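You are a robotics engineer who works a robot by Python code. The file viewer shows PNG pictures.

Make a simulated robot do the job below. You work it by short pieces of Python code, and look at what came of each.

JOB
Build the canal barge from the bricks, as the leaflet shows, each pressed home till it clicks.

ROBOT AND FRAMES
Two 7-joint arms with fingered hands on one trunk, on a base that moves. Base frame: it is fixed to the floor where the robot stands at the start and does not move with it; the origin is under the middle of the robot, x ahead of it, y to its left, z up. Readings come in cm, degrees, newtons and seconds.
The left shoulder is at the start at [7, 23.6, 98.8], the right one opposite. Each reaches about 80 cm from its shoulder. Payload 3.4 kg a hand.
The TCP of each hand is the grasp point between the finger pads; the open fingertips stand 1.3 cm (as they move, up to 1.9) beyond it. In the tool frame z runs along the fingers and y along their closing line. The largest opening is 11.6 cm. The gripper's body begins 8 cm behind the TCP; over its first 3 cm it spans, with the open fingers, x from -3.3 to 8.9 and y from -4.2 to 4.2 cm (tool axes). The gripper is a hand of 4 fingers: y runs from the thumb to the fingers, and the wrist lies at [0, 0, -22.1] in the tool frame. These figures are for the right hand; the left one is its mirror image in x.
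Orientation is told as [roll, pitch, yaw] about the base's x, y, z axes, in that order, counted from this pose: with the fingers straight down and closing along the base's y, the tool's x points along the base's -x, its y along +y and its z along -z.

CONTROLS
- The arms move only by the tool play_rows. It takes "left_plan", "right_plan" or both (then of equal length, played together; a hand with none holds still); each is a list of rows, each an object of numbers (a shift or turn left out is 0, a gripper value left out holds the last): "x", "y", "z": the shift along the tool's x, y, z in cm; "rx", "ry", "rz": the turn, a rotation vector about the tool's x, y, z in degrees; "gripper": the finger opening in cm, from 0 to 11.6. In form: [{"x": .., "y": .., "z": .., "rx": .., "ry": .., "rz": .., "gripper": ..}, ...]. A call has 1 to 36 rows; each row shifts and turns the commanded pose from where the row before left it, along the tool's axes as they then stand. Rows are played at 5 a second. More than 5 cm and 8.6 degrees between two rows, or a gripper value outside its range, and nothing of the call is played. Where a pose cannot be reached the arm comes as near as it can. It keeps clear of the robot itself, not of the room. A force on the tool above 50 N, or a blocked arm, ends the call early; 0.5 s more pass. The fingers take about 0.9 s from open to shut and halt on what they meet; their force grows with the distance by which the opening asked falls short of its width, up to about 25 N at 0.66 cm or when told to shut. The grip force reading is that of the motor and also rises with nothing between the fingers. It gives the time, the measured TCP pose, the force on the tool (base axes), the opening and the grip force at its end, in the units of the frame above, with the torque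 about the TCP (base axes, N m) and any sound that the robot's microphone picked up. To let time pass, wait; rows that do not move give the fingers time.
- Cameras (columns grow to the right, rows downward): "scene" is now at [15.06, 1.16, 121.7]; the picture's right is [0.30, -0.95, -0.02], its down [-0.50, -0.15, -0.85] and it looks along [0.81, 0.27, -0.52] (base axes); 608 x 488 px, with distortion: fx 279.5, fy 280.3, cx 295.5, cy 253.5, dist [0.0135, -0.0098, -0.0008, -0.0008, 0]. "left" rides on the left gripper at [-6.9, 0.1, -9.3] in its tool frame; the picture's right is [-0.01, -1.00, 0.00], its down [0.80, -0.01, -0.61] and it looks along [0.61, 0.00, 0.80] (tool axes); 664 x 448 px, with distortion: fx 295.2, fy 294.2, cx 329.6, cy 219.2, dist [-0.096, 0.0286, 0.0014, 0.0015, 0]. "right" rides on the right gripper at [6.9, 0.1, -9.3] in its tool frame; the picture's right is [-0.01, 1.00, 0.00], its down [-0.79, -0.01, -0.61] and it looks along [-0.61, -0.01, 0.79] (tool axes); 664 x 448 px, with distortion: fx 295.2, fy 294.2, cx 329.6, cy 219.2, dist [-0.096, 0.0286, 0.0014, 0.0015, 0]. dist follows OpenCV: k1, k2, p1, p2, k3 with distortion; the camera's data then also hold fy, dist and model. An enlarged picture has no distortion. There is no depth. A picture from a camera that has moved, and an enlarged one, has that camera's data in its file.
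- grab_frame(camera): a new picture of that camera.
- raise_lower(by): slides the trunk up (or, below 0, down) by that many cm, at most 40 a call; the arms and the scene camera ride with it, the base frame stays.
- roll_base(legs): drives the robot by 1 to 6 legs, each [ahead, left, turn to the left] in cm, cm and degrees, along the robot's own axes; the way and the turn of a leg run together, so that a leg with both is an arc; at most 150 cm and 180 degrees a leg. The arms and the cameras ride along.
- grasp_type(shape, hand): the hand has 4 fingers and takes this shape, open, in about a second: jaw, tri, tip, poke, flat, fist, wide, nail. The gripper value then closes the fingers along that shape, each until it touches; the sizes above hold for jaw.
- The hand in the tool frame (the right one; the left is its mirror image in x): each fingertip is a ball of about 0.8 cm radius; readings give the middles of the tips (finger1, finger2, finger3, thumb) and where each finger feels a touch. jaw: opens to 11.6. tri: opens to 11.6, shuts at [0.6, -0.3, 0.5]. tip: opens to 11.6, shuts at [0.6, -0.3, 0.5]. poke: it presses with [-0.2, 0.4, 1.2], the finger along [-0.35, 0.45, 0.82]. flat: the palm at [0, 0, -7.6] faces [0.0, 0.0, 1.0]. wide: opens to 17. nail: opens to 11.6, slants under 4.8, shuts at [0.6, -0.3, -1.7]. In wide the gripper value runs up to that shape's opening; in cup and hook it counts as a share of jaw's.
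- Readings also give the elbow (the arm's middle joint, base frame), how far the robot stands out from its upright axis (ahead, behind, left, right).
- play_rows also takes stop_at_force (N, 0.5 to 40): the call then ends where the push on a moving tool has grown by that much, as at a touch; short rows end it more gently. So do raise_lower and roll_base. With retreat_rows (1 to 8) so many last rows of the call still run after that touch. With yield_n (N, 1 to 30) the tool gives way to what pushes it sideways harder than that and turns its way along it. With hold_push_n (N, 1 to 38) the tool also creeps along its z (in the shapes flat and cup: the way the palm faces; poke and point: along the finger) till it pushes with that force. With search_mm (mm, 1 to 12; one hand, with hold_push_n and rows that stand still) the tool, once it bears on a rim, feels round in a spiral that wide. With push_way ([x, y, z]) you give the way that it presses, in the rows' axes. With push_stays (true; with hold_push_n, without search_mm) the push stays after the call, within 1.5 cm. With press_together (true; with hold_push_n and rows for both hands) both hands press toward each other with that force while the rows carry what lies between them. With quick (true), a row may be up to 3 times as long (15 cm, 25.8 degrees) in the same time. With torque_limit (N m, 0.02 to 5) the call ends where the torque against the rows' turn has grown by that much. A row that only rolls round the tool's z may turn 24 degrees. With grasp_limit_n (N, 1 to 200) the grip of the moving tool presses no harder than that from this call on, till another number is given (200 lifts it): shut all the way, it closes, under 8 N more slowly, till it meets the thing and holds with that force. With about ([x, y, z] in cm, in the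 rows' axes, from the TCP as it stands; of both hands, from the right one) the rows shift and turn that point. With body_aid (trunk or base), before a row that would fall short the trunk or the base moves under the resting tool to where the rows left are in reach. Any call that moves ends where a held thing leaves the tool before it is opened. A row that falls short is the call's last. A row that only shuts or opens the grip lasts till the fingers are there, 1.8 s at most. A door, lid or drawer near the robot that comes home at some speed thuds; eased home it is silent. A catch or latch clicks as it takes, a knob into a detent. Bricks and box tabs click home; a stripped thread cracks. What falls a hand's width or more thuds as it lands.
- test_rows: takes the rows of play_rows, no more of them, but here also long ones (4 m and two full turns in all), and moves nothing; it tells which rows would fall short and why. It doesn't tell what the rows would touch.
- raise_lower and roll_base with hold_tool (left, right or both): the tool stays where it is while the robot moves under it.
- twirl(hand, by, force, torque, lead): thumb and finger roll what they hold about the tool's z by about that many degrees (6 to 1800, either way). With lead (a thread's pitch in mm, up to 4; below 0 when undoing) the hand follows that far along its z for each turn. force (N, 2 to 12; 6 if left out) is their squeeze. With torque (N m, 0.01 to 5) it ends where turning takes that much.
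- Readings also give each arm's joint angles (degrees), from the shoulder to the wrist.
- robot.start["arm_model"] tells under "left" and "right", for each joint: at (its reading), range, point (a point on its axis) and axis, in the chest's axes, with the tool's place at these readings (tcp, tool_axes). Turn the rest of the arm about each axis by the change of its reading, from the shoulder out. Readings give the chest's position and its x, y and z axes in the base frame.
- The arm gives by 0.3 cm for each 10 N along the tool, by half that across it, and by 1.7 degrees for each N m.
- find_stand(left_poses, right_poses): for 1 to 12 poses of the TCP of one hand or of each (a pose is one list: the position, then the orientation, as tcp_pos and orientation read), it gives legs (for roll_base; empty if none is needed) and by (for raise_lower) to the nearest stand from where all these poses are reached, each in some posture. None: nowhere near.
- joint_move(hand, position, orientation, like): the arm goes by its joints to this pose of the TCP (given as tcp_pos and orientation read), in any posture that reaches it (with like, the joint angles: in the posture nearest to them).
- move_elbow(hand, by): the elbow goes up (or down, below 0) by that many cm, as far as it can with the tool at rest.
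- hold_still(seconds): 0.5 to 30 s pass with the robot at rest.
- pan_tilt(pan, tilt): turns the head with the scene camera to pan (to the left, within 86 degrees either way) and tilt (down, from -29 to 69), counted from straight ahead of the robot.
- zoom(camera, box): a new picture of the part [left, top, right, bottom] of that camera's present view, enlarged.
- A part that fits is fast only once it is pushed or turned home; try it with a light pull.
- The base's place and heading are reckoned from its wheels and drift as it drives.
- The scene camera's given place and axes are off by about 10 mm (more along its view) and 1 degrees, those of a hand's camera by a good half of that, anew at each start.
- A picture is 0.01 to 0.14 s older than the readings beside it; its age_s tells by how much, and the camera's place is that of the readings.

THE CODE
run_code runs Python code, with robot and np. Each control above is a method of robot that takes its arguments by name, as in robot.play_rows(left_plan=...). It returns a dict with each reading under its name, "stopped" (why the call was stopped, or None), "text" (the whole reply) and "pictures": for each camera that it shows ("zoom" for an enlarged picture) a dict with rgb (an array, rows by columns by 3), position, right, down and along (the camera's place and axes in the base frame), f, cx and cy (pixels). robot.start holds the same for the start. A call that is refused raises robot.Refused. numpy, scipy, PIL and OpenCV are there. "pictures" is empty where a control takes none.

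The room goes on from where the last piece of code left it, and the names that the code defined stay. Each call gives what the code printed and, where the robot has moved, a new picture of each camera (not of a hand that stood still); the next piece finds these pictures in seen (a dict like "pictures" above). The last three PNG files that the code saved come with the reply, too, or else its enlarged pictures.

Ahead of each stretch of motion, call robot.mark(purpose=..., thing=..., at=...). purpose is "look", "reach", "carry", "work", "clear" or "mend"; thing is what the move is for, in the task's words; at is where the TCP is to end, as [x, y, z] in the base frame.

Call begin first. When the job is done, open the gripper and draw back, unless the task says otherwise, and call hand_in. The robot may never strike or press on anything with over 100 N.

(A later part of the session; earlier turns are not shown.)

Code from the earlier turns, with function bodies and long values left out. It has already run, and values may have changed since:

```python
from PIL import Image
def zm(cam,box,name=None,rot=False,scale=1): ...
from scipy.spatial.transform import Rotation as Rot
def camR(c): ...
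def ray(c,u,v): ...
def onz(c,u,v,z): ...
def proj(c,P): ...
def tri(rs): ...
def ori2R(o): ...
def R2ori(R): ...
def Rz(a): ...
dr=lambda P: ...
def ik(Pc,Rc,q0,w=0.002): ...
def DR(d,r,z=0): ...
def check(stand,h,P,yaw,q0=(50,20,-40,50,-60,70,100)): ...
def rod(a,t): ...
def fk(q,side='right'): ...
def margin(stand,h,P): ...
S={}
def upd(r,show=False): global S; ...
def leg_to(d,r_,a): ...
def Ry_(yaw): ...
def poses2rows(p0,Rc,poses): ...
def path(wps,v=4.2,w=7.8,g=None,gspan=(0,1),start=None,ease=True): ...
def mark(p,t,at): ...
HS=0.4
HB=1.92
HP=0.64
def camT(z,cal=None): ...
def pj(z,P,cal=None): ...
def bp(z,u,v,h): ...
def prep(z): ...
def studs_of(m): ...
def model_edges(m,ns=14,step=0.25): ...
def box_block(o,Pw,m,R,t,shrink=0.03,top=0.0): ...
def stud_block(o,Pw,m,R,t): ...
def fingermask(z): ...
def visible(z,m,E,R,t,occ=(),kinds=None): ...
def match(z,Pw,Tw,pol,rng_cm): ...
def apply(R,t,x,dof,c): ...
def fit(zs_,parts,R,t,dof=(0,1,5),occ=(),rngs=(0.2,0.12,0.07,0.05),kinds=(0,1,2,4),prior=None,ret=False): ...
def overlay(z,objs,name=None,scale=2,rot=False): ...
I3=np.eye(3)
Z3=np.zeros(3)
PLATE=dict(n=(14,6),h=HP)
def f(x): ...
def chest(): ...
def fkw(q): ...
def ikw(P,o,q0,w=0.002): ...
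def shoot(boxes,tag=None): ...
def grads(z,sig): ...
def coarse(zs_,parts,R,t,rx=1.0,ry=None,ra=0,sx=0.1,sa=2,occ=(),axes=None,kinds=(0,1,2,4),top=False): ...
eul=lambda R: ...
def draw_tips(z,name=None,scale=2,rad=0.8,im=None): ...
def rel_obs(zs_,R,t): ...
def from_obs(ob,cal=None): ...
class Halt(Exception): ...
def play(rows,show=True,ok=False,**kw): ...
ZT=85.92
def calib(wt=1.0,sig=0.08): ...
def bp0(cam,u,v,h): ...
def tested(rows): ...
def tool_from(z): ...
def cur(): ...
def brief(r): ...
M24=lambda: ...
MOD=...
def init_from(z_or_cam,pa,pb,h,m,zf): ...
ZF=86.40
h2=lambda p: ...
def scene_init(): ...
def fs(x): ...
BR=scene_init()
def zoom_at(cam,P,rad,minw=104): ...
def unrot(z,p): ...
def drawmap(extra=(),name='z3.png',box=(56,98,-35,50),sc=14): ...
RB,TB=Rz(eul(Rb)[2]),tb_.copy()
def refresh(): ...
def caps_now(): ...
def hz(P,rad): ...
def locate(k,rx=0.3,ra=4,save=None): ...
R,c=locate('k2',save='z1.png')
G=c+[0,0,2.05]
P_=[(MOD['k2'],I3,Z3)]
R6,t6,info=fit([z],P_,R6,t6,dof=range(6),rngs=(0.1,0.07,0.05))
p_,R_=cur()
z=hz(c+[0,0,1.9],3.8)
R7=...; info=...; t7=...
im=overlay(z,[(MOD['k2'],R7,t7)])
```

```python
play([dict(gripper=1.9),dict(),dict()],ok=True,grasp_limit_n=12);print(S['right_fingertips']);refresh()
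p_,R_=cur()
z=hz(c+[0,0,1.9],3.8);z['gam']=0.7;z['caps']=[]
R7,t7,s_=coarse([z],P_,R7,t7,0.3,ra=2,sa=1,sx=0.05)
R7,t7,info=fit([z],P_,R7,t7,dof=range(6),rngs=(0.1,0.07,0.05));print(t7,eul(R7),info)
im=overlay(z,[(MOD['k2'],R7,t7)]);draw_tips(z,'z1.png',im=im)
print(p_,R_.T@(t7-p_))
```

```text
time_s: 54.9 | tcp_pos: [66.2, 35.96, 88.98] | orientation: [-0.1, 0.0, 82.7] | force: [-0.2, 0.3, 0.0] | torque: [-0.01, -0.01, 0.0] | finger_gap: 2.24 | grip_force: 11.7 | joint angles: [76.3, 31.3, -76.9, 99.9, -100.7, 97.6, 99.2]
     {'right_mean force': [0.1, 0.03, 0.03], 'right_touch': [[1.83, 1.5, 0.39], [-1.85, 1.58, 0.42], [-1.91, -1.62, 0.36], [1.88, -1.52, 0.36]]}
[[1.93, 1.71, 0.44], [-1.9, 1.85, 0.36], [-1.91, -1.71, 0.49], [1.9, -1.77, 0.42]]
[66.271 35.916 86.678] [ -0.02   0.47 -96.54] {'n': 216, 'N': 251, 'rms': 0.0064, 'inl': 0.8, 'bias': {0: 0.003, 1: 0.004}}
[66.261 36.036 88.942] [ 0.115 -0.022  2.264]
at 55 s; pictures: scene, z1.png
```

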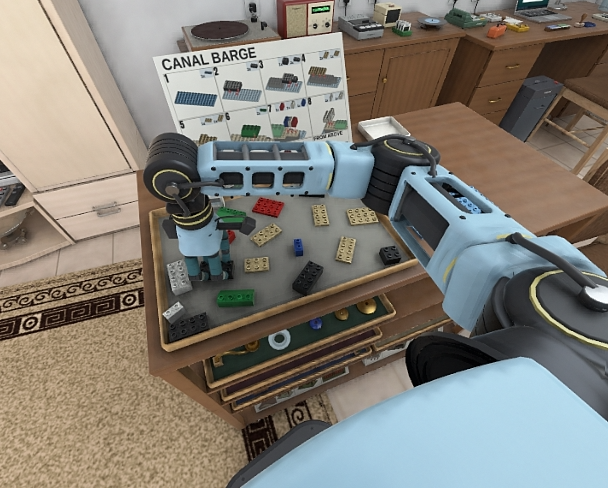

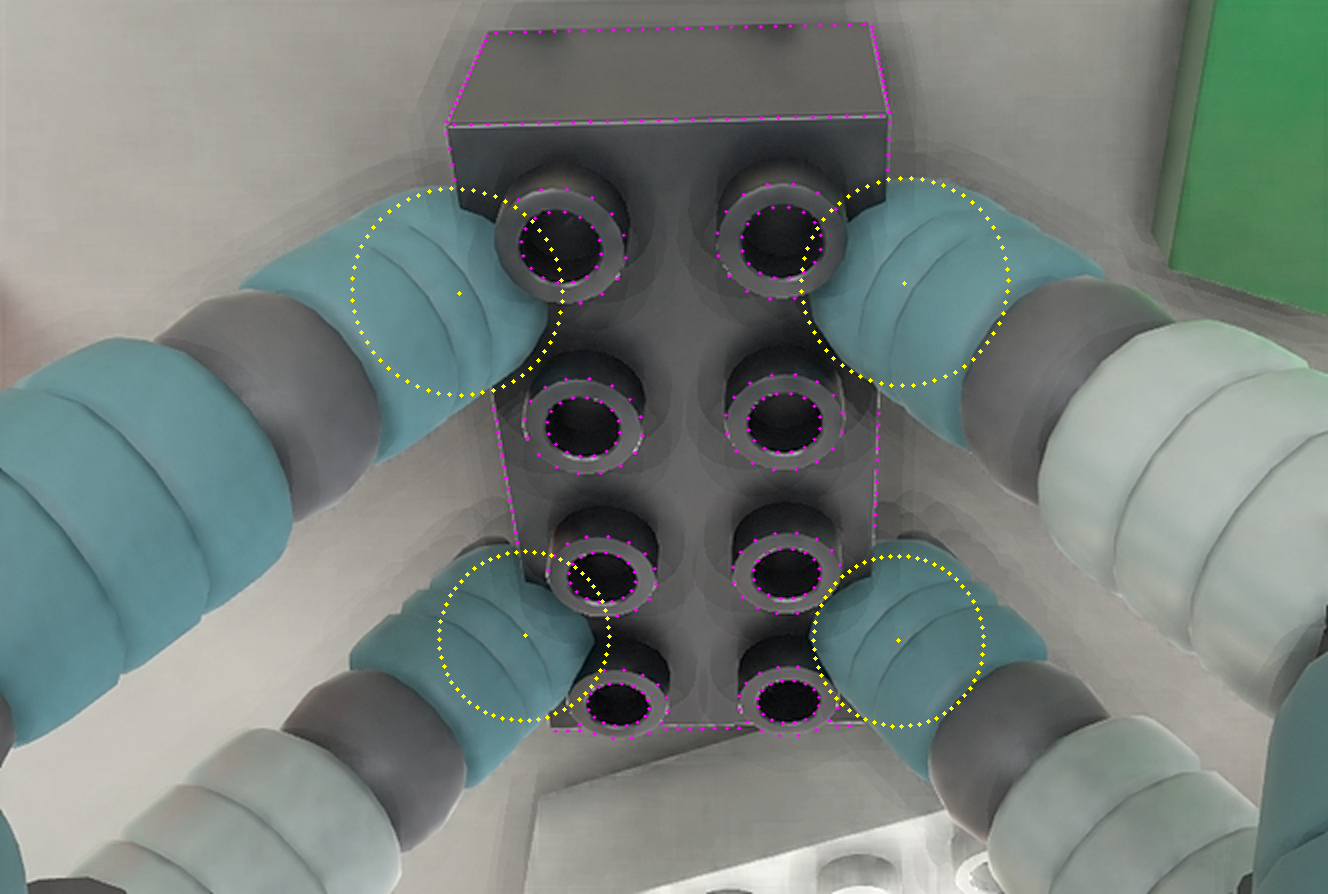

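```python
import time
def settle():
    last=None
    for i in range(8):
        z=robot.grab_frame(camera='right')['pictures']['right'];p=np.array(z['position'])
        if last is not None and np.linalg.norm(p-last)<0.012: break
        last=p;time.sleep(0.2)
    S['camnow']={'right':z,'scene':robot.grab_frame(camera='scene')['pictures']['scene']};S['_pose']=tool_from(z);return i
def cur():
    if '_pose' not in S: settle()
    return S['_pose'][0].copy(),S['_pose'][1].copy()
def refresh(): settle()
def slot(i0,i1,j0,j1,z,rot=0): return Rz(rot),np.array([((i0+i1)/2-6.5)*1.6,((j0+j1)/2-2.5)*1.6,z])
Z1=HP;Z2=Z1+HB;Z3_=Z2+HP
SLOT={'A':slot(3,6,1,2,Z1),'B':slot(3,6,3,4,Z1),'C':slot(1,2,1,4,Z1,90),'D':slot(7,10,1,2,Z1),'E':slot(7,10,3,4,Z1),'F':slot(11,12,2,3,Z1),
'T1':slot(1,3,1,4,Z2,90),'T2':slot(4,5,1,4,Z2,90),'T3':slot(6,7,1,4,Z2,90),'T4':slot(8,9,1,4,Z2,90),'T5':slot(10,12,2,3,Z2),
'G1':slot(5,8,1,2,Z3_),'G2':slot(5,8,3,4,Z3_,180),'BL':slot(10,10,2,3,Z3_,90),'WH':slot(11,11,2,3,Z3_,90),'RD':slot(12,12,2,3,Z3_,90),
'W1':slot(1,2,1,4,Z3_,90),'WIN':slot(3,3,1,4,Z3_,90),'W2':slot(1,2,1,4,Z3_+HB,90),'ROOF':slot(1,3,1,4,Z3_+2*HB,90)}
BUILT=[(PLATE,I3,Z3)]
H={}   # held brick: k, R, t (in tool frame), slot
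def uyaw(R,near):
    o=R2ori(R);o[2]=near+(o[2]-near+180)%360-180;return o
def tool_for(dz,level=True):
    Rl,tl=H['slot'];Rw=RB@Rl;tw=TB+RB@(tl+[0,0,dz]);Rt=Rw@H['R'].T
    return tw-Rt@H['t'],uyaw(Rt,H['yaw'])
def set_slot(name,yaw):
    Rl,tl=SLOT[name];m=MOD[H['k']];best=None
    for a in ([0] if m.get('slope') else ([0,90,180,270] if m['n'][0]==m['n'][1] else [0,180])):
        o=uyaw(RB@Rl@Rz(a)@H['R'].T,yaw)
        if best is None or abs(o[2]-yaw)<best[0]: best=(abs(o[2]-yaw),Rl@Rz(a),o[2])
    H['slot']=(best[1],tl);H['yaw']=best[2];H['name']=name
def carry(what,hover=HS+0.5,clear=None,v=4.2,lift=None):
    p,R=cur();o0=R2ori(R);o0[2]=(o0[2]+20)%360-20
    P,o=tool_for(hover);mark('carry',what,tool_for(0)[0])
    top=max(ZF+2.4+1.5,max(ZT+tl[2]+m['h']+HS for m,_,tl in BUILT)+1.2) if clear is None else clear
    zc=top+(p[2]-(p+R@H['t'])[2]);u=P-p;u[2]=0;L=np.linalg.norm(u);u/=L
    w1=p+u*0.15;w1[2]=p[2]+0.65*(zc-p[2]);w2=p+u*min(5,L*.3);w2[2]=zc+.3
    w3=P-u*min(4,L*.3);w3[2]=max(zc+.3,P[2]+2.0);w4=P-u*0.15;w4[2]=P[2]+max(1.0,0.55*(w3[2]-P[2]))
    wps=[(w1,o0),(w2,o0+(o-o0)*.15),(w3,o0+(o-o0)*.92),(w4,o),(P,o)]
    rows=path(wps[:-1],v=v);rows+=poses2rows(w4,ori2R(o),[(w4+(P-w4)*s_,ori2R(o),None) for s_ in(0.65,1.0)])
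    play(tested(rows))
def measure(save='z1.png',rx=0.35,prx=0.35,show=True):
    global RB,TB
    settle();p,R=cur();m=MOD[H['k']];Rh,th=R@H['R'],p+R@H['t'];P_=[(m,I3,Z3)]
    z1=hz(th+[0,0,m['h']*.7],max(m['n'])*.8+1.0);z2=hz(TB+RB@H['slot'][1],8.0)
    Rh,th,s1=coarse([z1],P_,Rh,th,rx,ra=2,sa=1,sx=0.05)
    Rh,th,i1=fit([z1],P_,Rh,th,dof=range(6),rngs=(0.15,0.1,0.07,0.05))
    oc=[(m,Rh,th)]
    Rm,tm,s2=coarse([z2],BUILT,RB,TB,prx,ra=0,sx=0.05,occ=oc)
    Rm,tm,i2=fit([z2,z1],BUILT,Rm,tm,dof=range(6),occ=oc,rngs=(0.12,0.08,0.05),kinds=(0,1))
    Rl,tl=H['slot'];e=Rm.T@(th-tm)-tl;er=Rot.from_matrix(Rm.T@Rh@Rl.T).as_rotvec(degrees=True)
    print('in hand',(R.T@(th-p)).round(2),'(was',H['t'].round(2),') fit',i1['inl'],i1['n'],'| plate',tm.round(2),eul(Rm),'fit',i2['inl'],i2['n'])
    print('  brick vs slot (plate axes): shift',e.round(3),'turn',er.round(2))
    if save:
        if H['k'][0]=='k': z2['gam']=0.7
        overlay(z2,[(dict(m,col=(255,255,0)),Rh,th)]+[(mm,Rm@Rl_,tm+Rm@tl_) for mm,Rl_,tl_ in BUILT],save,scale=1.7)
    if i1['inl']<0.4 or i2['inl']<0.4: raise Halt('poor fit')
    H['R'],H['t']=R.T@Rh,R.T@(th-p);RB,TB=Rm,tm;return e,er
settle();p_,R_=cur()
H.update(k='k2',R=R_.T@R7,t=R_.T@(t7-p_));BR.pop('k2');set_slot('A',103);print(H['yaw'],tool_for(0))
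carry('black 2x4 brick')
measure()
```

```text
103.2225644882526 (array([ 73.837, -14.971,  88.822]), array([ -0.103,   0.534, 103.223]))
time_s: 59.3 | tcp_pos: [73.54, -15.05, 89.48] | orientation: [-0.2, 0.5, 102.9] | force: [0.0, 0.1, 0.0] | torque: [0.05, 0.01, 0.02] | finger_gap: 2.24 | grip_force: 12.1 | joint angles: [69.3, 109.2, -76.8, 100.1, -85.0, 82.3, 4.0]
     {'right_touch': [[1.83, 1.48, 0.32], [-1.94, 1.48, 0.39], [-1.88, -1.65, 0.39], [1.87, -1.71, 0.42]]}
in hand [ 0.1  -0.06  2.28] (was [ 0.11 -0.02  2.26] ) fit 0.84 209 | plate [ 76.06 -17.81  86.05] [ -0.01  -0.12 -76.23] fit 0.81 880
  brick vs slot (plate axes): shift [ 0.027 -0.11   0.723] turn [ 0.44  0.19 -0.26]
at 59 s; pictures: scene, right, z1.png
```

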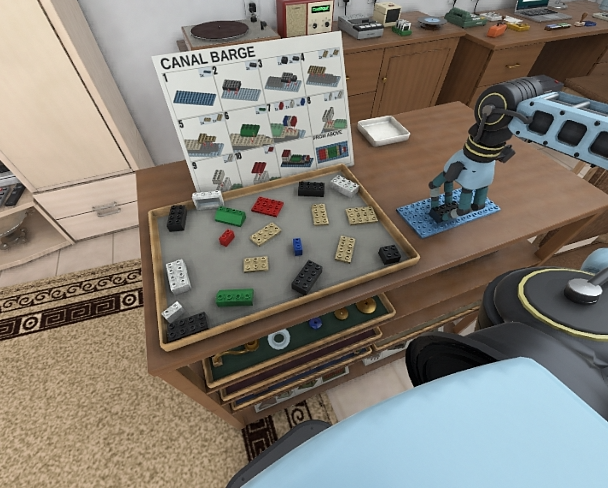

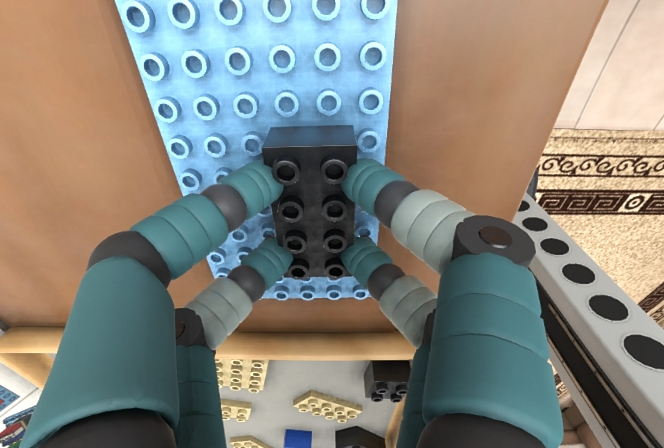

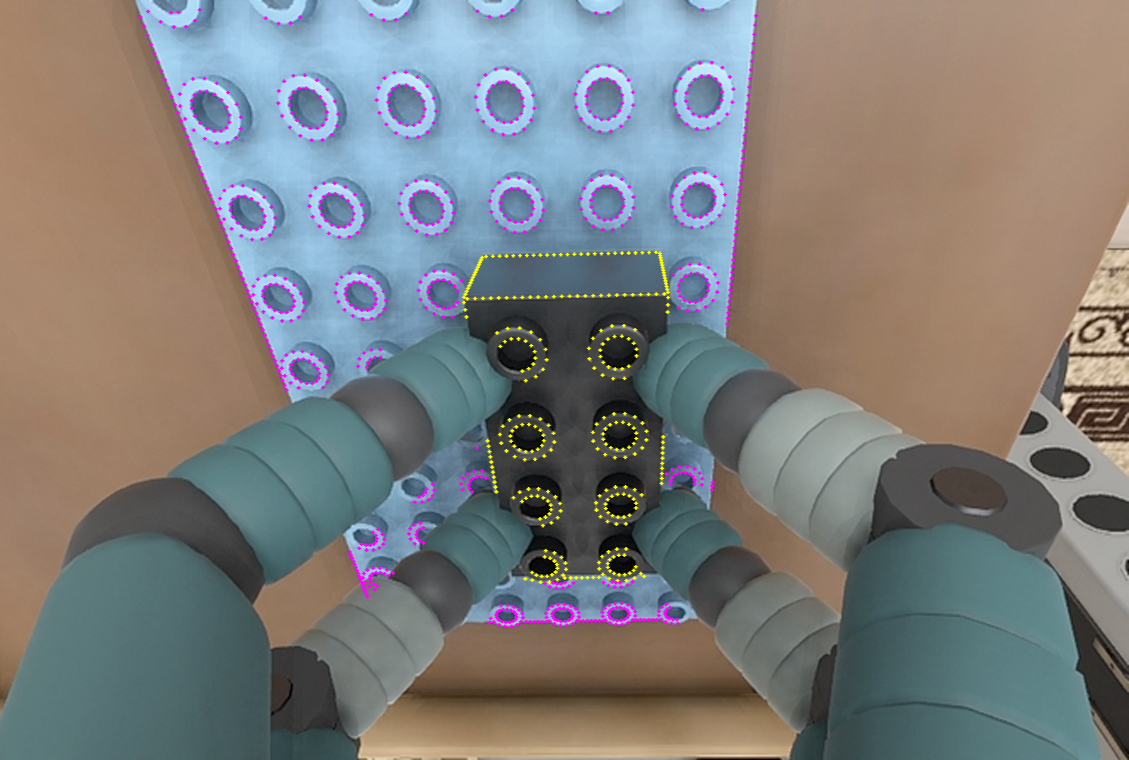

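```python
def goto_dz(dz,**kw):
    P,o=tool_for(dz);p,R=cur();return play(poses2rows(p,R,[(P,ori2R(o),None)]),**kw)
def down_rows(steps):
    p,R=cur();d=R.T@(-RB[:,2]);return [dict(x=float(d[0]*s),y=float(d[1]*s),z=float(d[2]*s)) for s in steps]
goto_dz(0.5)
measure(None,rx=.1,prx=.15)
mark('work','black 2x4 brick',tool_for(0)[0])
play(down_rows([0.1]*7),stop_at_force=4,ok=True)
measure(rx=.1,prx=.15)
```

```text
time_s: 60.0 | tcp_pos: [73.71, -14.94, 89.49] | orientation: [0.4, 0.2, 103.4] | force: [-0.2, 0.8, -0.5] | torque: [0.0, 0.02, 0.01] | finger_gap: 2.24 | grip_force: 12.2 | joint angles: [69.1, 108.5, -76.8, 99.3, -84.9, 82.7, 3.3]
     {'right_touch': [[1.91, 1.54, 0.45], [-1.92, 1.49, 0.4], [-1.82, -1.59, 0.41], [1.9, -1.7, 0.44]]}
in hand [ 0.09 -0.06  2.29] (was [ 0.1  -0.06  2.28] ) fit 0.81 207 | plate [ 76.02 -17.78  85.89] [  0.03   0.01 -76.22] fit 0.81 894
  brick vs slot (plate axes): shift [-0.011  0.003  0.552] turn [-0.1   0.5   0.22]
stopped: stopped in row 5 (right hand): the force on the tool changed by as much as was asked; the commanded pose now lies on the row's line, as far along as the tool got | time_s: 61.6 | tcp_pos: [73.6, -14.85, 89.25] | orientation: [0.2, 0.2, 103.3] | force: [0.5, -0.3, 2.2] | torque: [0.05, 0.02, 0.0] | finger_gap: 2.24 | grip_force: 12.3 | joint angles: [68.9, 108.3, -77.0, 99.0, -84.8, 82.2, 3.2]
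     {'right_touch': [[1.86, 1.5, 0.35], [-1.9, 1.51, 0.41], [-1.9, -1.55, 0.35], [1.92, -1.76, 0.43]]}
in hand [ 0.08 -0.06  2.27] (was [ 0.09 -0.06  2.29] ) fit 0.83 211 | plate [ 76.02 -17.86  86.03] [ -0.07  -0.04 -76.29] fit 0.81 903
  brick vs slot (plate axes): shift [0.037 0.008 0.333] turn [-0.04  0.96  0.25]
at 62 s; pictures: scene, right, z1.png
```

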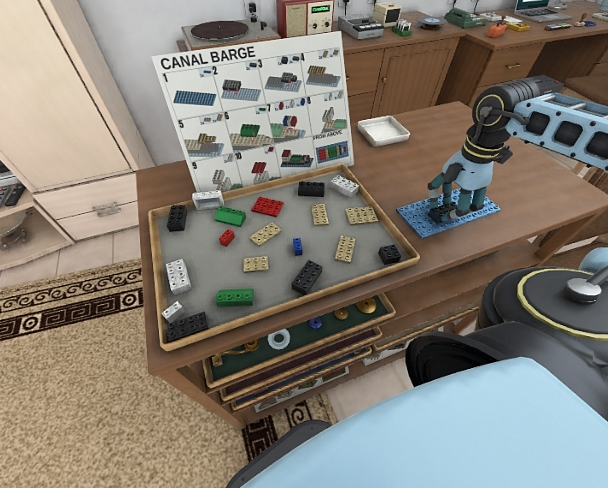

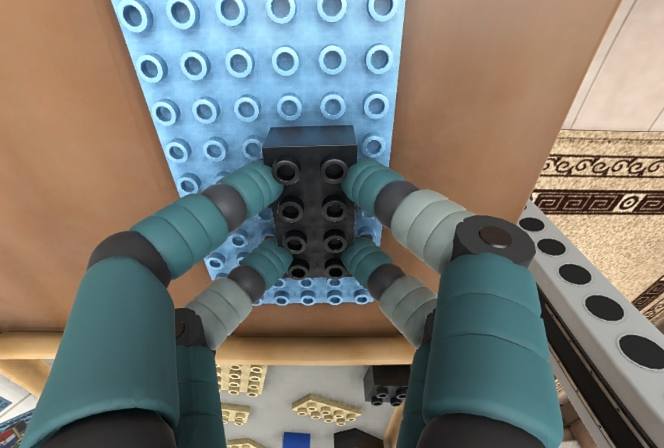

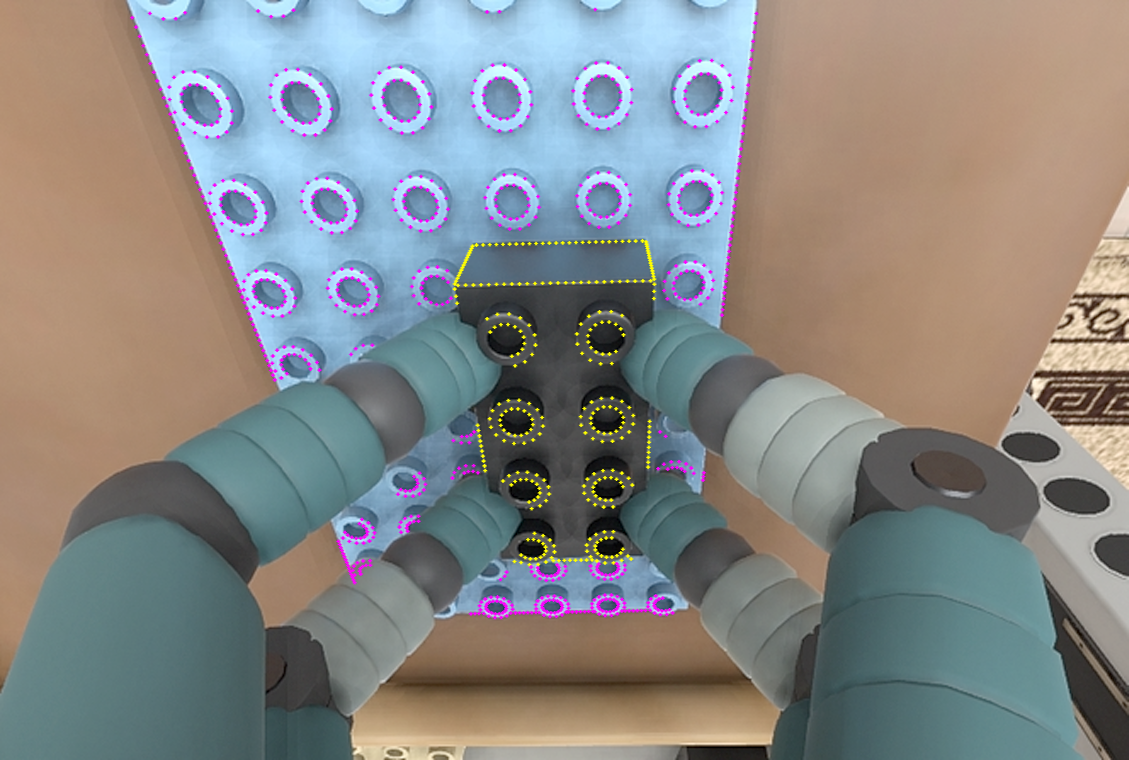

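```python
play(down_rows([0.12]*8),stop_at_force=18,ok=True);print(S['right_fingertips'])
measure(rx=.1,prx=.15)
```

```text
stopped: stopped in row 6 (right hand): the force on the tool changed by as much as was asked; the commanded pose now lies on the row's line, as far along as the tool got | time_s: 63.3 | tcp_pos: [73.68, -15.0, 89.04] | orientation: [0.2, 0.3, 103.3] | force: [0.8, 0.5, 1.6] | torque: [-0.01, -0.01, 0.0] | finger_gap: 2.25 | grip_force: 11.8 | joint angles: [68.6, 108.3, -77.0, 99.1, -84.9, 81.9, 3.3]
     {'right_touch': [[1.89, 1.54, 0.35], [-1.96, 1.47, 0.36], [-1.88, -1.66, 0.46], [1.99, -1.52, 0.44]]}
[[1.91, 1.8, 0.31], [-1.9, 1.85, 0.36], [-1.91, -1.71, 0.49], [1.9, -1.77, 0.42]]
in hand [ 0.08 -0.06  2.27] (was [ 0.08 -0.06  2.27] ) fit 0.77 204 | plate [ 76.05 -17.94  85.96] [  0.02  -0.03 -76.21] fit 0.79 892
  brick vs slot (plate axes): shift [-0.109  0.007  0.22 ] turn [0.19 0.73 0.04]
at 63 s; pictures: scene, z1.png
```

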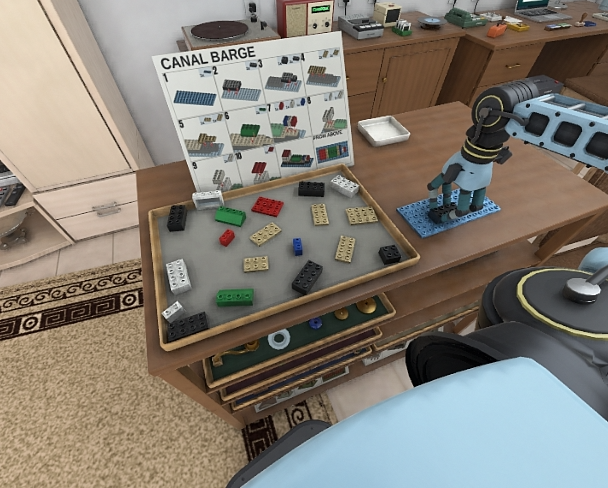

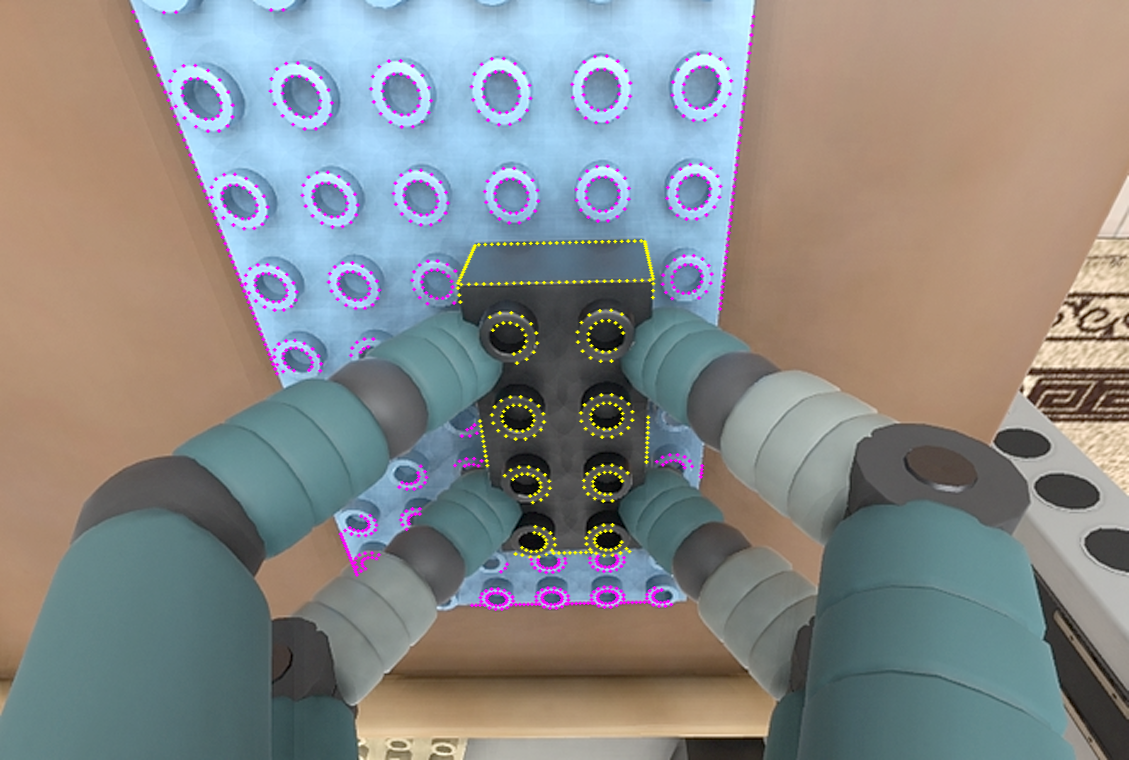

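```python
goto_dz(0.24)
r=play([dict()]*6,hold_push_n=30,search_mm=1,ok=True);print(S['right_fingertips'])
print([l for l in r['text'].split('\n') if not l.startswith('left')])
measure(rx=.15,prx=.2)
```

```text
time_s: 63.8 | tcp_pos: [73.63, -14.99, 89.04] | orientation: [0.3, 1.2, 103.4] | force: [0.2, -0.3, 0.5] | torque: [0.07, 0.04, -0.02] | finger_gap: 2.24 | grip_force: 11.8 | joint angles: [68.4, 108.5, -76.8, 99.8, -85.8, 81.9, 4.0]
     {'right_touch': [[1.85, 1.52, 0.39], [-1.92, 1.56, 0.52], [-1.94, -1.59, 0.41], [1.89, -1.53, 0.49]]}
time_s: 81.0 | tcp_pos: [73.77, -15.04, 89.03] | orientation: [0.2, 1.3, 103.4] | force: [2.1, -0.7, 5.8] | torque: [-0.03, 0.04, 0.02] | finger_gap: 2.38 | grip_force: 12.0 | joint angles: [65.9, 108.5, -75.2, 99.7, -85.3, 80.9, 4.0]
     {'right_mean force': [0.45, -0.22, 4.72], 'right_touch': [[1.93, 1.5, 0.49], [-1.92, 1.57, 0.39], [-1.94, -1.61, 0.45], [1.9, -1.62, 0.43]], 'the right tool went since the first touch': [0.06, 0.03, -0.08]}
[[1.88, 1.85, 0.39], [-1.94, 1.9, 0.34], [-1.84, -1.82, 0.42], [1.89, -1.86, 0.41]]
['time_s: 81.0', 'right_tcp_pos: [73.77, -15.04, 89.03]', 'right_orientation: [0.2, 1.3, 103.4]', 'right_contact_force: [2.1, -0.7, 5.8]', 'right_mean force: [0.45, -0.22, 4.72]', 'right_wrist_torque: [-0.03, 0.04, 0.02]', 'right_finger_gap: 2.38', 'right_grip_force: 12.0', 'right_shape: tip', 'right_fingertips: [[1.88, 1.85, 0.39], [-1.94, 1.9, 0.34], [-1.84, -1.82, 0.42], [1.89, -1.86, 0.41]]', 'right_touch: [[1.93, 1.5, 0.49], [-1.92, 1.57, 0.39], [-1.94, -1.61, 0.45], [1.9, -1.62, 0.43]]', 'right_joint angles: [65.9, 108.5, -75.2, 99.7, -85.3, 80.9, 4.0]', 'right_elbow: [44.16, -20.78, 115.33]', "right joints allow a turn about the tool's z of: [160.0, -170.0]", 'the right tool went since the first touch: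 [0.06, 0.03, -0.08]', 'trunk travel left (down, up): [-62.9, 31.1]', 'robot x, y, heading: [20.91, 24.59, 25.5]', 'stands out: [46.6, 26.3, 44.8, 67.4]', 'chest position: [20.89, 24.08, 112.63]', 'chest axes: [[0.9025, 0.4307, -0.0009], [-0.4307, 0.9025, 0.0003], [0.0009, 0.0001, 1.0]]', 'head pan, tilt: [-34.9, 52.0]']
in hand [ 0.04 -0.02  2.18] (was [ 0.08 -0.06  2.27] ) fit 0.83 225 | plate [ 76.1  -17.98  86.05] [ -0.02  -0.07 -75.96] fit 0.81 913
  brick vs slot (plate axes): shift [-0.104  0.007  0.191] turn [-0.11  0.7   0.04]
at 81 s; pictures: scene, z1.png
```

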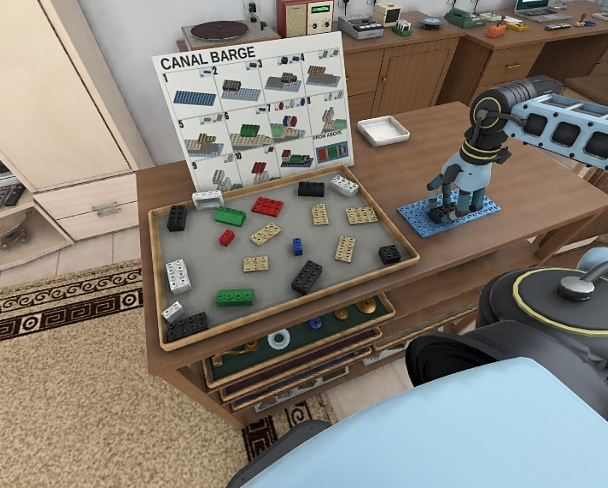

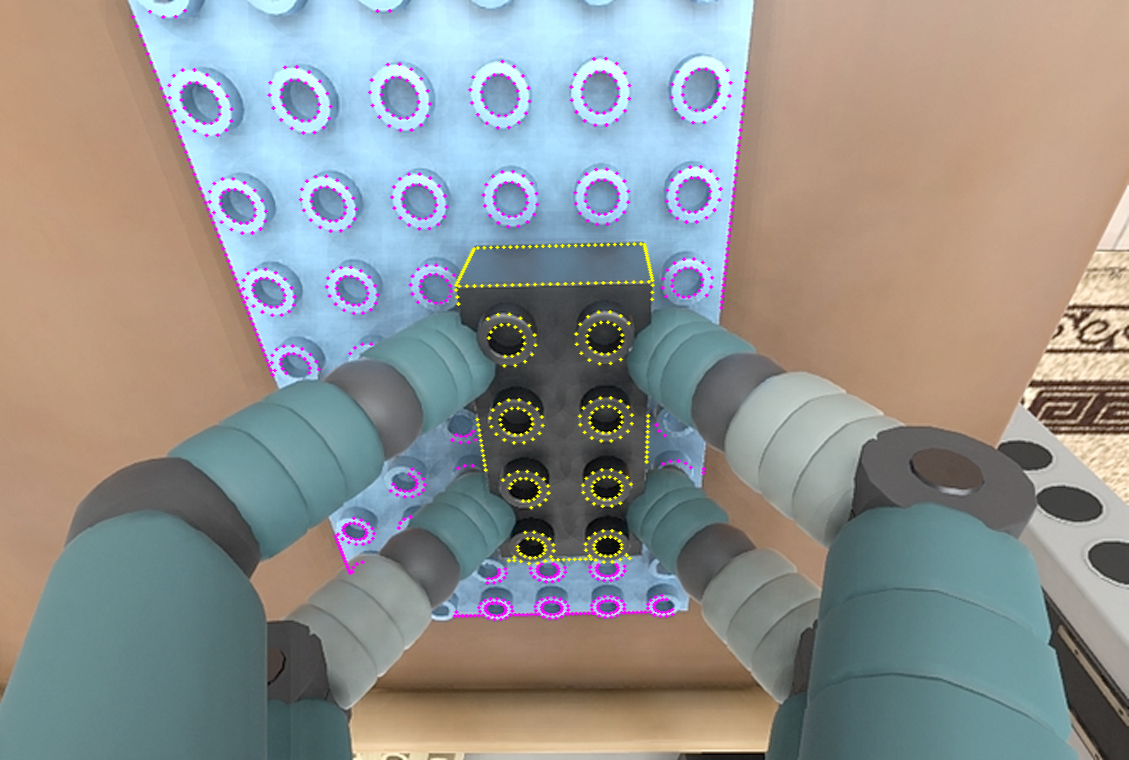

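```python
p_,R_=cur();Rh,th=R_@H['R'],p_+R_@H['t']
z=zoom_at('scene',th+[0,0,1],3,minw=60);z['gam']=0.7
im=(255*(z['rgb']/255.)**0.7).astype(np.uint8);Image.fromarray(im).resize((1216,972),Image.LANCZOS).save('z1.png')
z2=hz(th+R_[:,0]*3.2+[0,0,.8],2.2);im=(255*(z2['rgb']/255.)**0.7).astype(np.uint8);Image.fromarray(im).resize((1328,896),Image.LANCZOS).save('z2.png')
Rm,tm,s2=coarse([z],BUILT,RB,TB,0.5,sx=0.05,occ=[(MOD['k2'],Rh,th)]);Rm,tm,i2=fit([z],BUILT,Rm,tm,dof=(0,1,5),occ=[(MOD['k2'],Rh,th)],kinds=(0,1),rngs=(.15,.1));print(tm-TB,i2)
overlay(z,[(dict(MOD['k2'],col=(255,255,0)),Rm@H['slot'][0],tm+Rm@H['slot'][1]),(PLATE,Rm,tm)],'z3.png');
```

```text
[0.086 0.098 0.   ] {'n': 695, 'N': 945, 'rms': 0.0107, 'inl': 0.65, 'bias': {0: 0.006, 1: 0.005}}
at 81 s; pictures: z1.png, z2.png, z3.png
```

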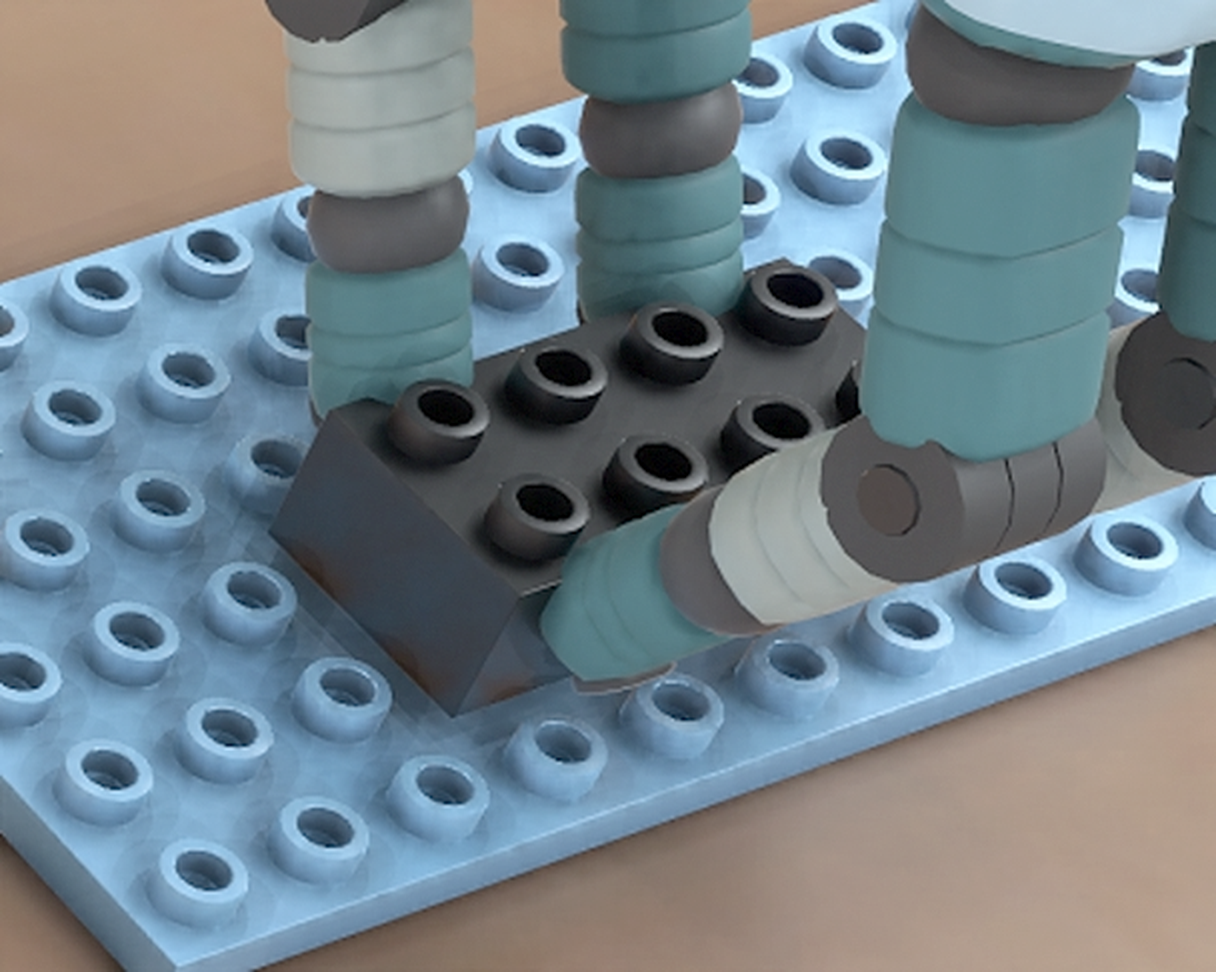

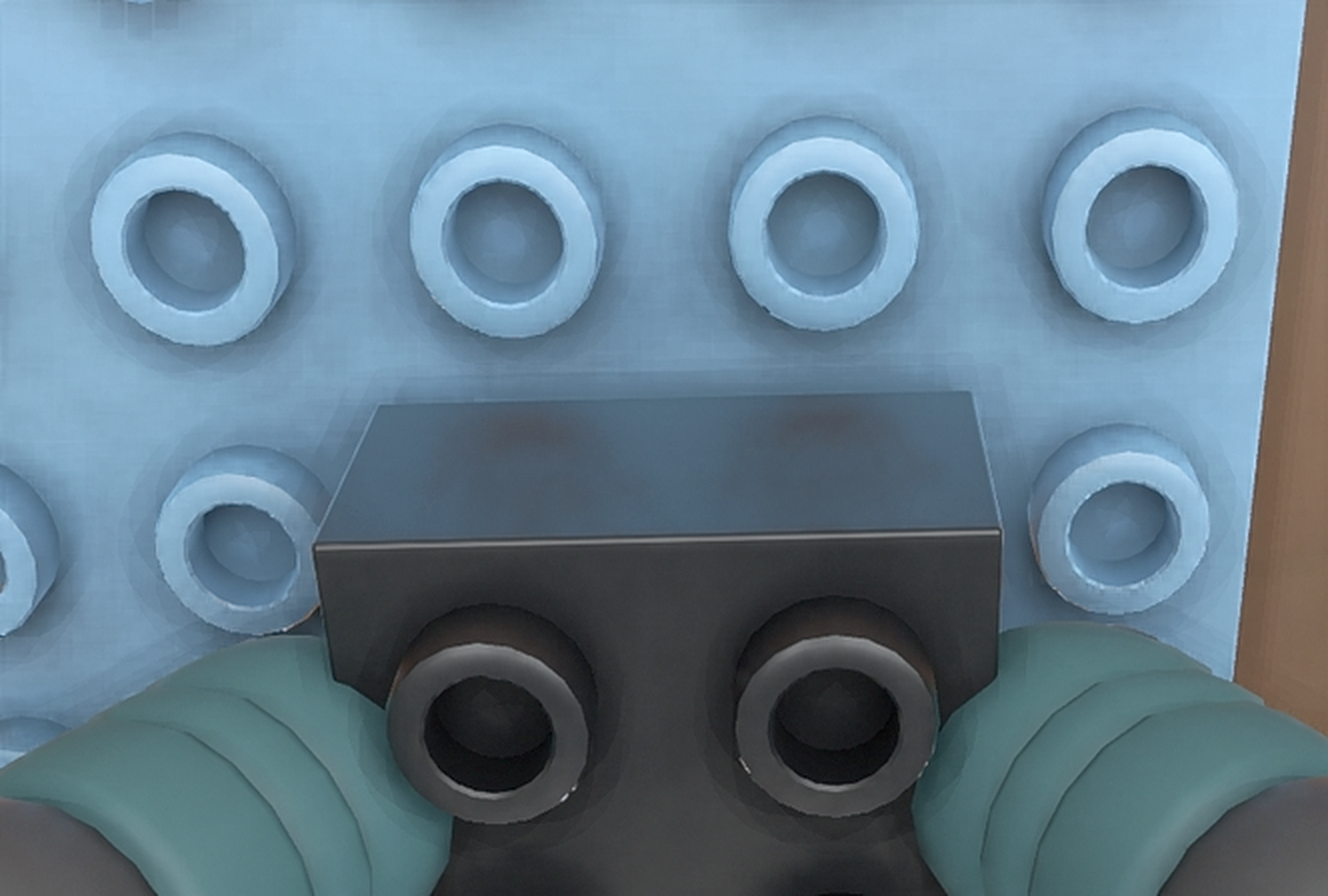

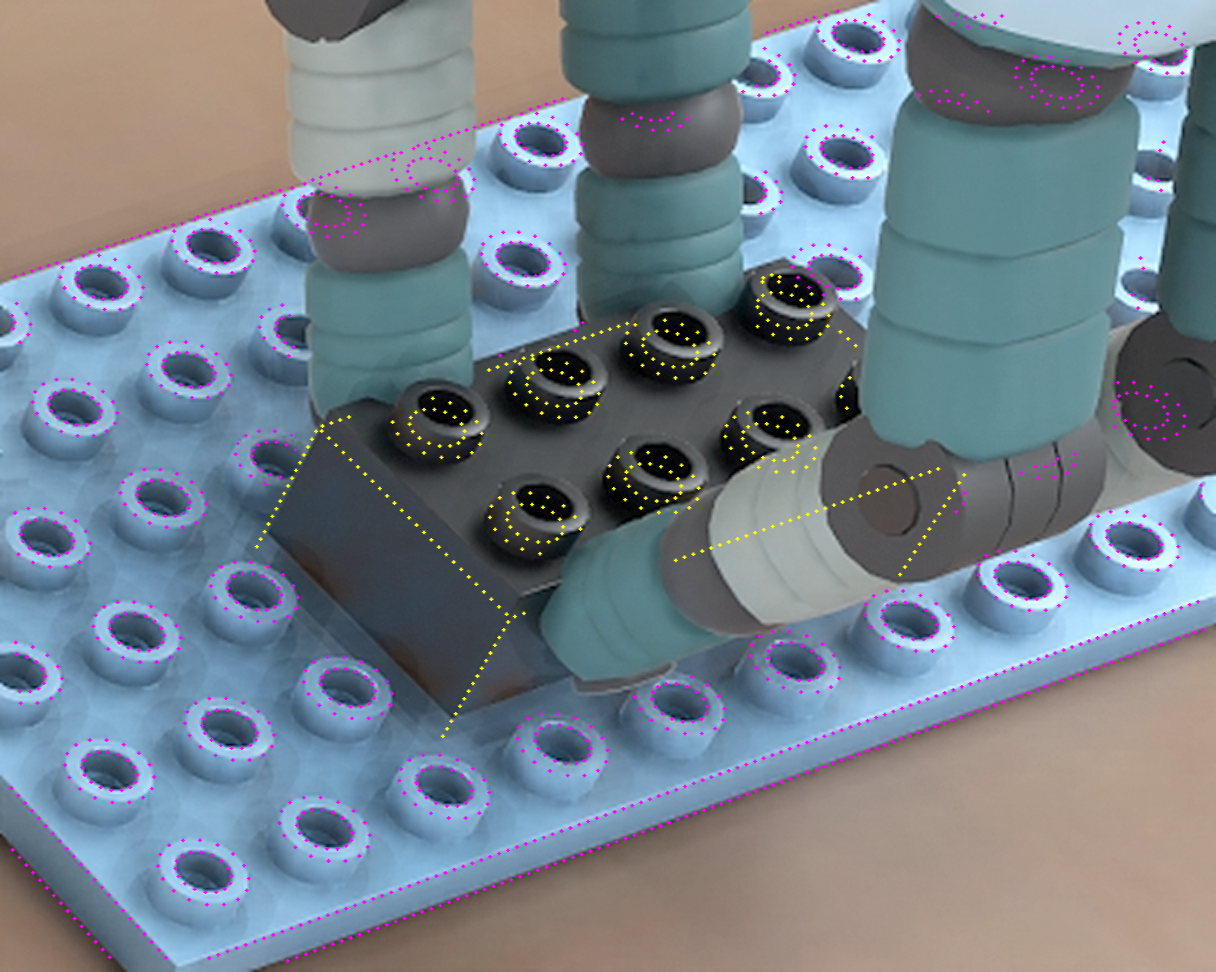

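```python
r=play([dict()]*6,hold_push_n=30,ok=True);print(S['right_fingertips'])
measure(rx=.15,prx=.2)
```

```text
time_s: 82.5 | tcp_pos: [73.63, -14.92, 88.61] | orientation: [0.0, 1.6, 103.3] | force: [0.8, -1.5, 23.6] | torque: [-0.02, -0.02, 0.0] | finger_gap: 2.44 | grip_force: 12.0 | joint angles: [65.3, 108.3, -75.8, 99.3, -85.4, 79.8, 3.9]
     {'right_mean force': [0.71, -0.65, 17.15], 'right_touch': [[1.85, 1.53, 0.39], [-1.89, 1.59, 0.45], [-1.89, -1.57, 0.39], [1.93, -1.61, 0.36]]}
[[1.88, 1.85, 0.39], [-1.94, 1.9, 0.34], [-1.84, -1.82, 0.42], [1.89, -1.86, 0.41]]
in hand [ 0.06 -0.04  2.1 ] (was [ 0.04 -0.02  2.18] ) fit 0.8 222 | plate [ 76.08 -18.12  86.03] [ -0.02   0.02 -75.97] fit 0.81 946
  brick vs slot (plate axes): shift [-0.103  0.008 -0.061] turn [0.18 0.25 0.02]
at 83 s; pictures: scene, right, left, z1.png
```

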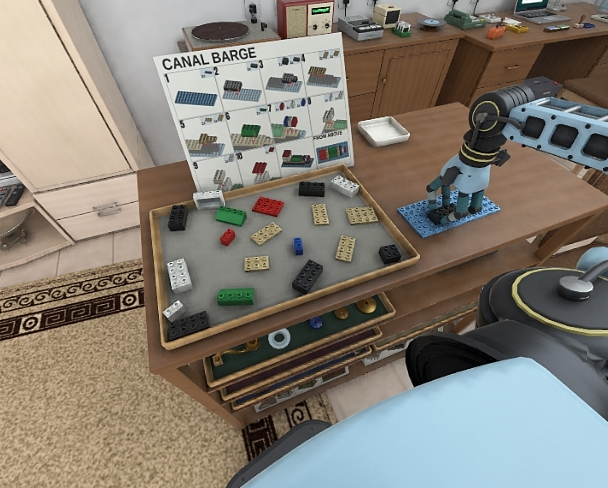

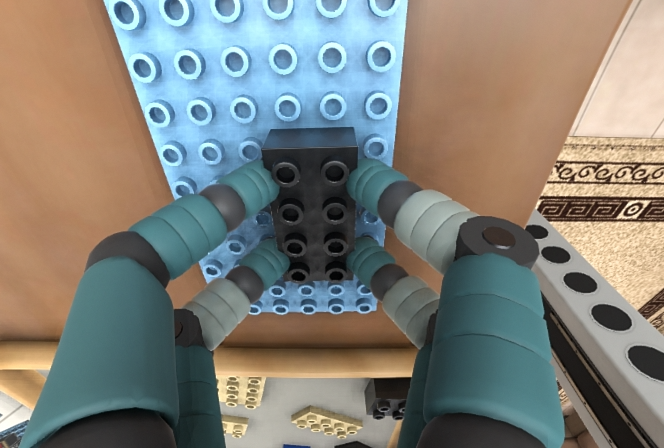

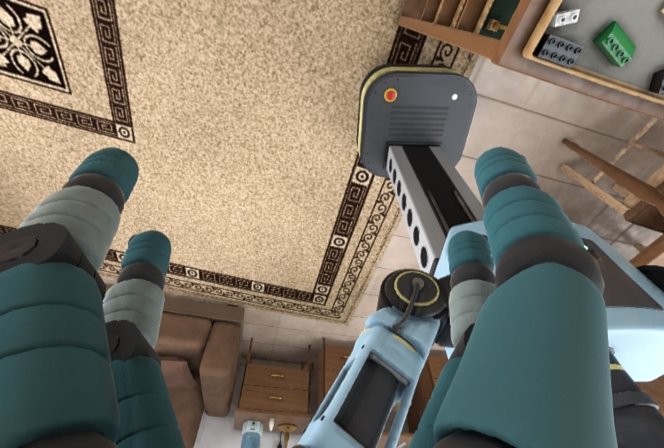

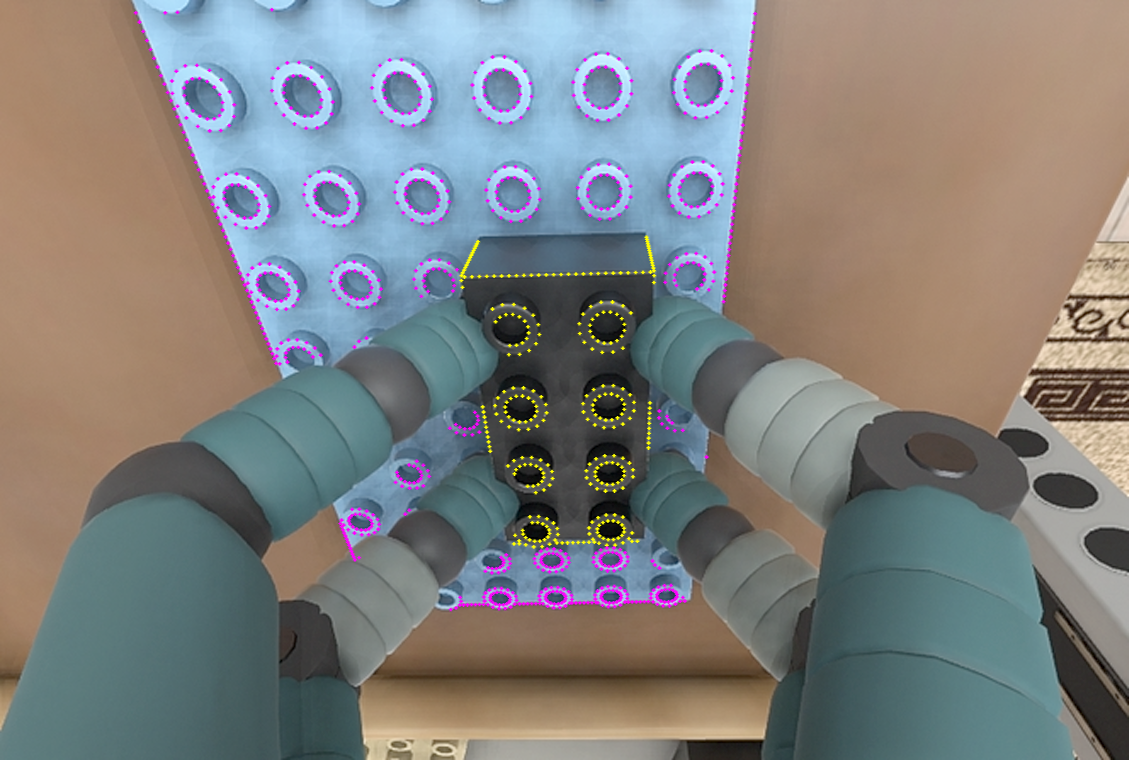

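```python
print([l for l in r['text'].split('\n') if not l.startswith('left')][-9:])
SOUND=[]
def _scan(r,name):
    for l in r['text'].split('\n'):
        if any(w in l.lower() for w in('sound','click','heard','thud','microphone')): SOUND.append((r.get('time_s'),name,l));print('  SOUND',name,l)
    return r
class Wrap:
    def __init__(s,rb): s._r=rb
    def __getattr__(s,n):
        a=getattr(s._r,n)
        if callable(a) and n not in('mark','Refused'): return lambda *aa,**kw:_scan(a(*aa,**kw),n)
        return a
if not isinstance(robot,Wrap) and not hasattr(robot,'_r'): robot=Wrap(robot)
upd(robot.hold_still(seconds=0.5),True)
settle();p,R=cur();m=MOD['k2'];Rh,th=R@H['R'],p+R@H['t']
z1=hz(th+[0,0,m['h']*.7],4.2);z2=hz(TB+RB@H['slot'][1],8.0)
Rm,tm,i2=fit([z2,z1],BUILT,*coarse([z2],BUILT,RB,TB,.3,sx=.05,occ=[(m,Rh,th)])[:2],dof=range(6),occ=[(m,Rh,th)],rngs=(0.12,0.08,0.05),kinds=(0,1))
Rh,th,_=coarse([z1],[(m,I3,Z3)],Rh,th,.3,sx=.05)
for kinds in [(0,1,2,4),(0,1),(0,),(1,),(2,4),(2,3,4)]:
    Rq,tq,i1=fit([z1],[(m,I3,Z3)],Rh,th,dof=range(6),rngs=(0.1,0.07,0.05),kinds=kinds)
    print(kinds,(Rm.T@(tq-tm)-H['slot'][1]).round(3),Rot.from_matrix(Rm.T@Rq@H['slot'][0].T).as_rotvec(degrees=True).round(2),i1)
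z1['gam']=.7;overlay(z1,[(dict(m,col=(255,255,0)),Rm@H['slot'][0],tm+Rm@H['slot'][1]),(PLATE,Rm,tm)],'z1.png');
```

```text
['right_joint angles: [65.3, 108.3, -75.8, 99.3, -85.4, 79.8, 3.9]', 'right_elbow: [44.37, -20.9, 115.5]', "right joints allow a turn about the tool's z of: [160.0, -170.0]", 'trunk travel left (down, up): [-62.9, 31.1]', 'robot x, y, heading: [20.9, 24.59, 25.5]', 'stands out: [46.4, 26.3, 45.0, 67.3]', 'chest position: [20.6, 24.19, 112.62]', 'chest axes: [[0.9025, 0.4308, 0.0004], [-0.4307, 0.9025, -0.0022], [-0.0014, 0.0018, 1.0]]', 'head pan, tilt: [-34.9, 52.0]']
time_s: 83.0 | tcp_pos: [73.63, -14.92, 88.6] | orientation: [0.0, 1.6, 103.3] | force: [0.1, -0.4, 22.8] | torque: [-0.03, -0.02, 0.0] | finger_gap: 2.44 | grip_force: 11.9 | joint angles: [65.3, 108.2, -75.8, 99.3, -85.4, 79.8, 3.9]
     {'right_mean force': [0.76, -1.43, 23.63], 'right_touch': [[1.84, 1.53, 0.53], [-1.88, 1.55, 0.46], [-1.87, -1.59, 0.41], [1.96, -1.59, 0.39]]}
(0, 1, 2, 4) [-0.1    0.012 -0.064] [ 0.22  0.2  -0.03] {'n': 226, 'N': 255, 'rms': 0.0063, 'inl': 0.81, 'bias': {0: 0.003, 1: 0.003}}
(0, 1) [-0.015  0.005  0.017] [ 0.2  -0.39 -0.07] {'n': 195, 'N': 211, 'rms': 0.0052, 'inl': 0.92, 'bias': {0: 0.002, 1: 0.005}}
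(0,) [-0.007 -0.001  0.025] [ 0.12 -0.39 -0.02] {'n': 103, 'N': 112, 'rms': 0.0034, 'inl': 0.92, 'bias': {0: 0.002}}
(1,) [-0.023  0.008  0.008] [ 0.18 -0.43 -0.04] {'n': 89, 'N': 98, 'rms': 0.0038, 'inl': 0.89, 'bias': {1: 0.003}}
(2, 4) [-0.105  0.015 -0.111] [ 0.11 -0.53 -0.07] {'n': 43, 'N': 44, 'rms': 0.0029, 'inl': 0.98, 'bias': {}}
(2, 3, 4) [-0.077  0.009 -0.162] [-0.   -1.38  0.02] {'n': 51, 'N': 56, 'rms': 0.0039, 'inl': 0.8, 'bias': {}}
at 83 s; pictures: scene, z1.png
```

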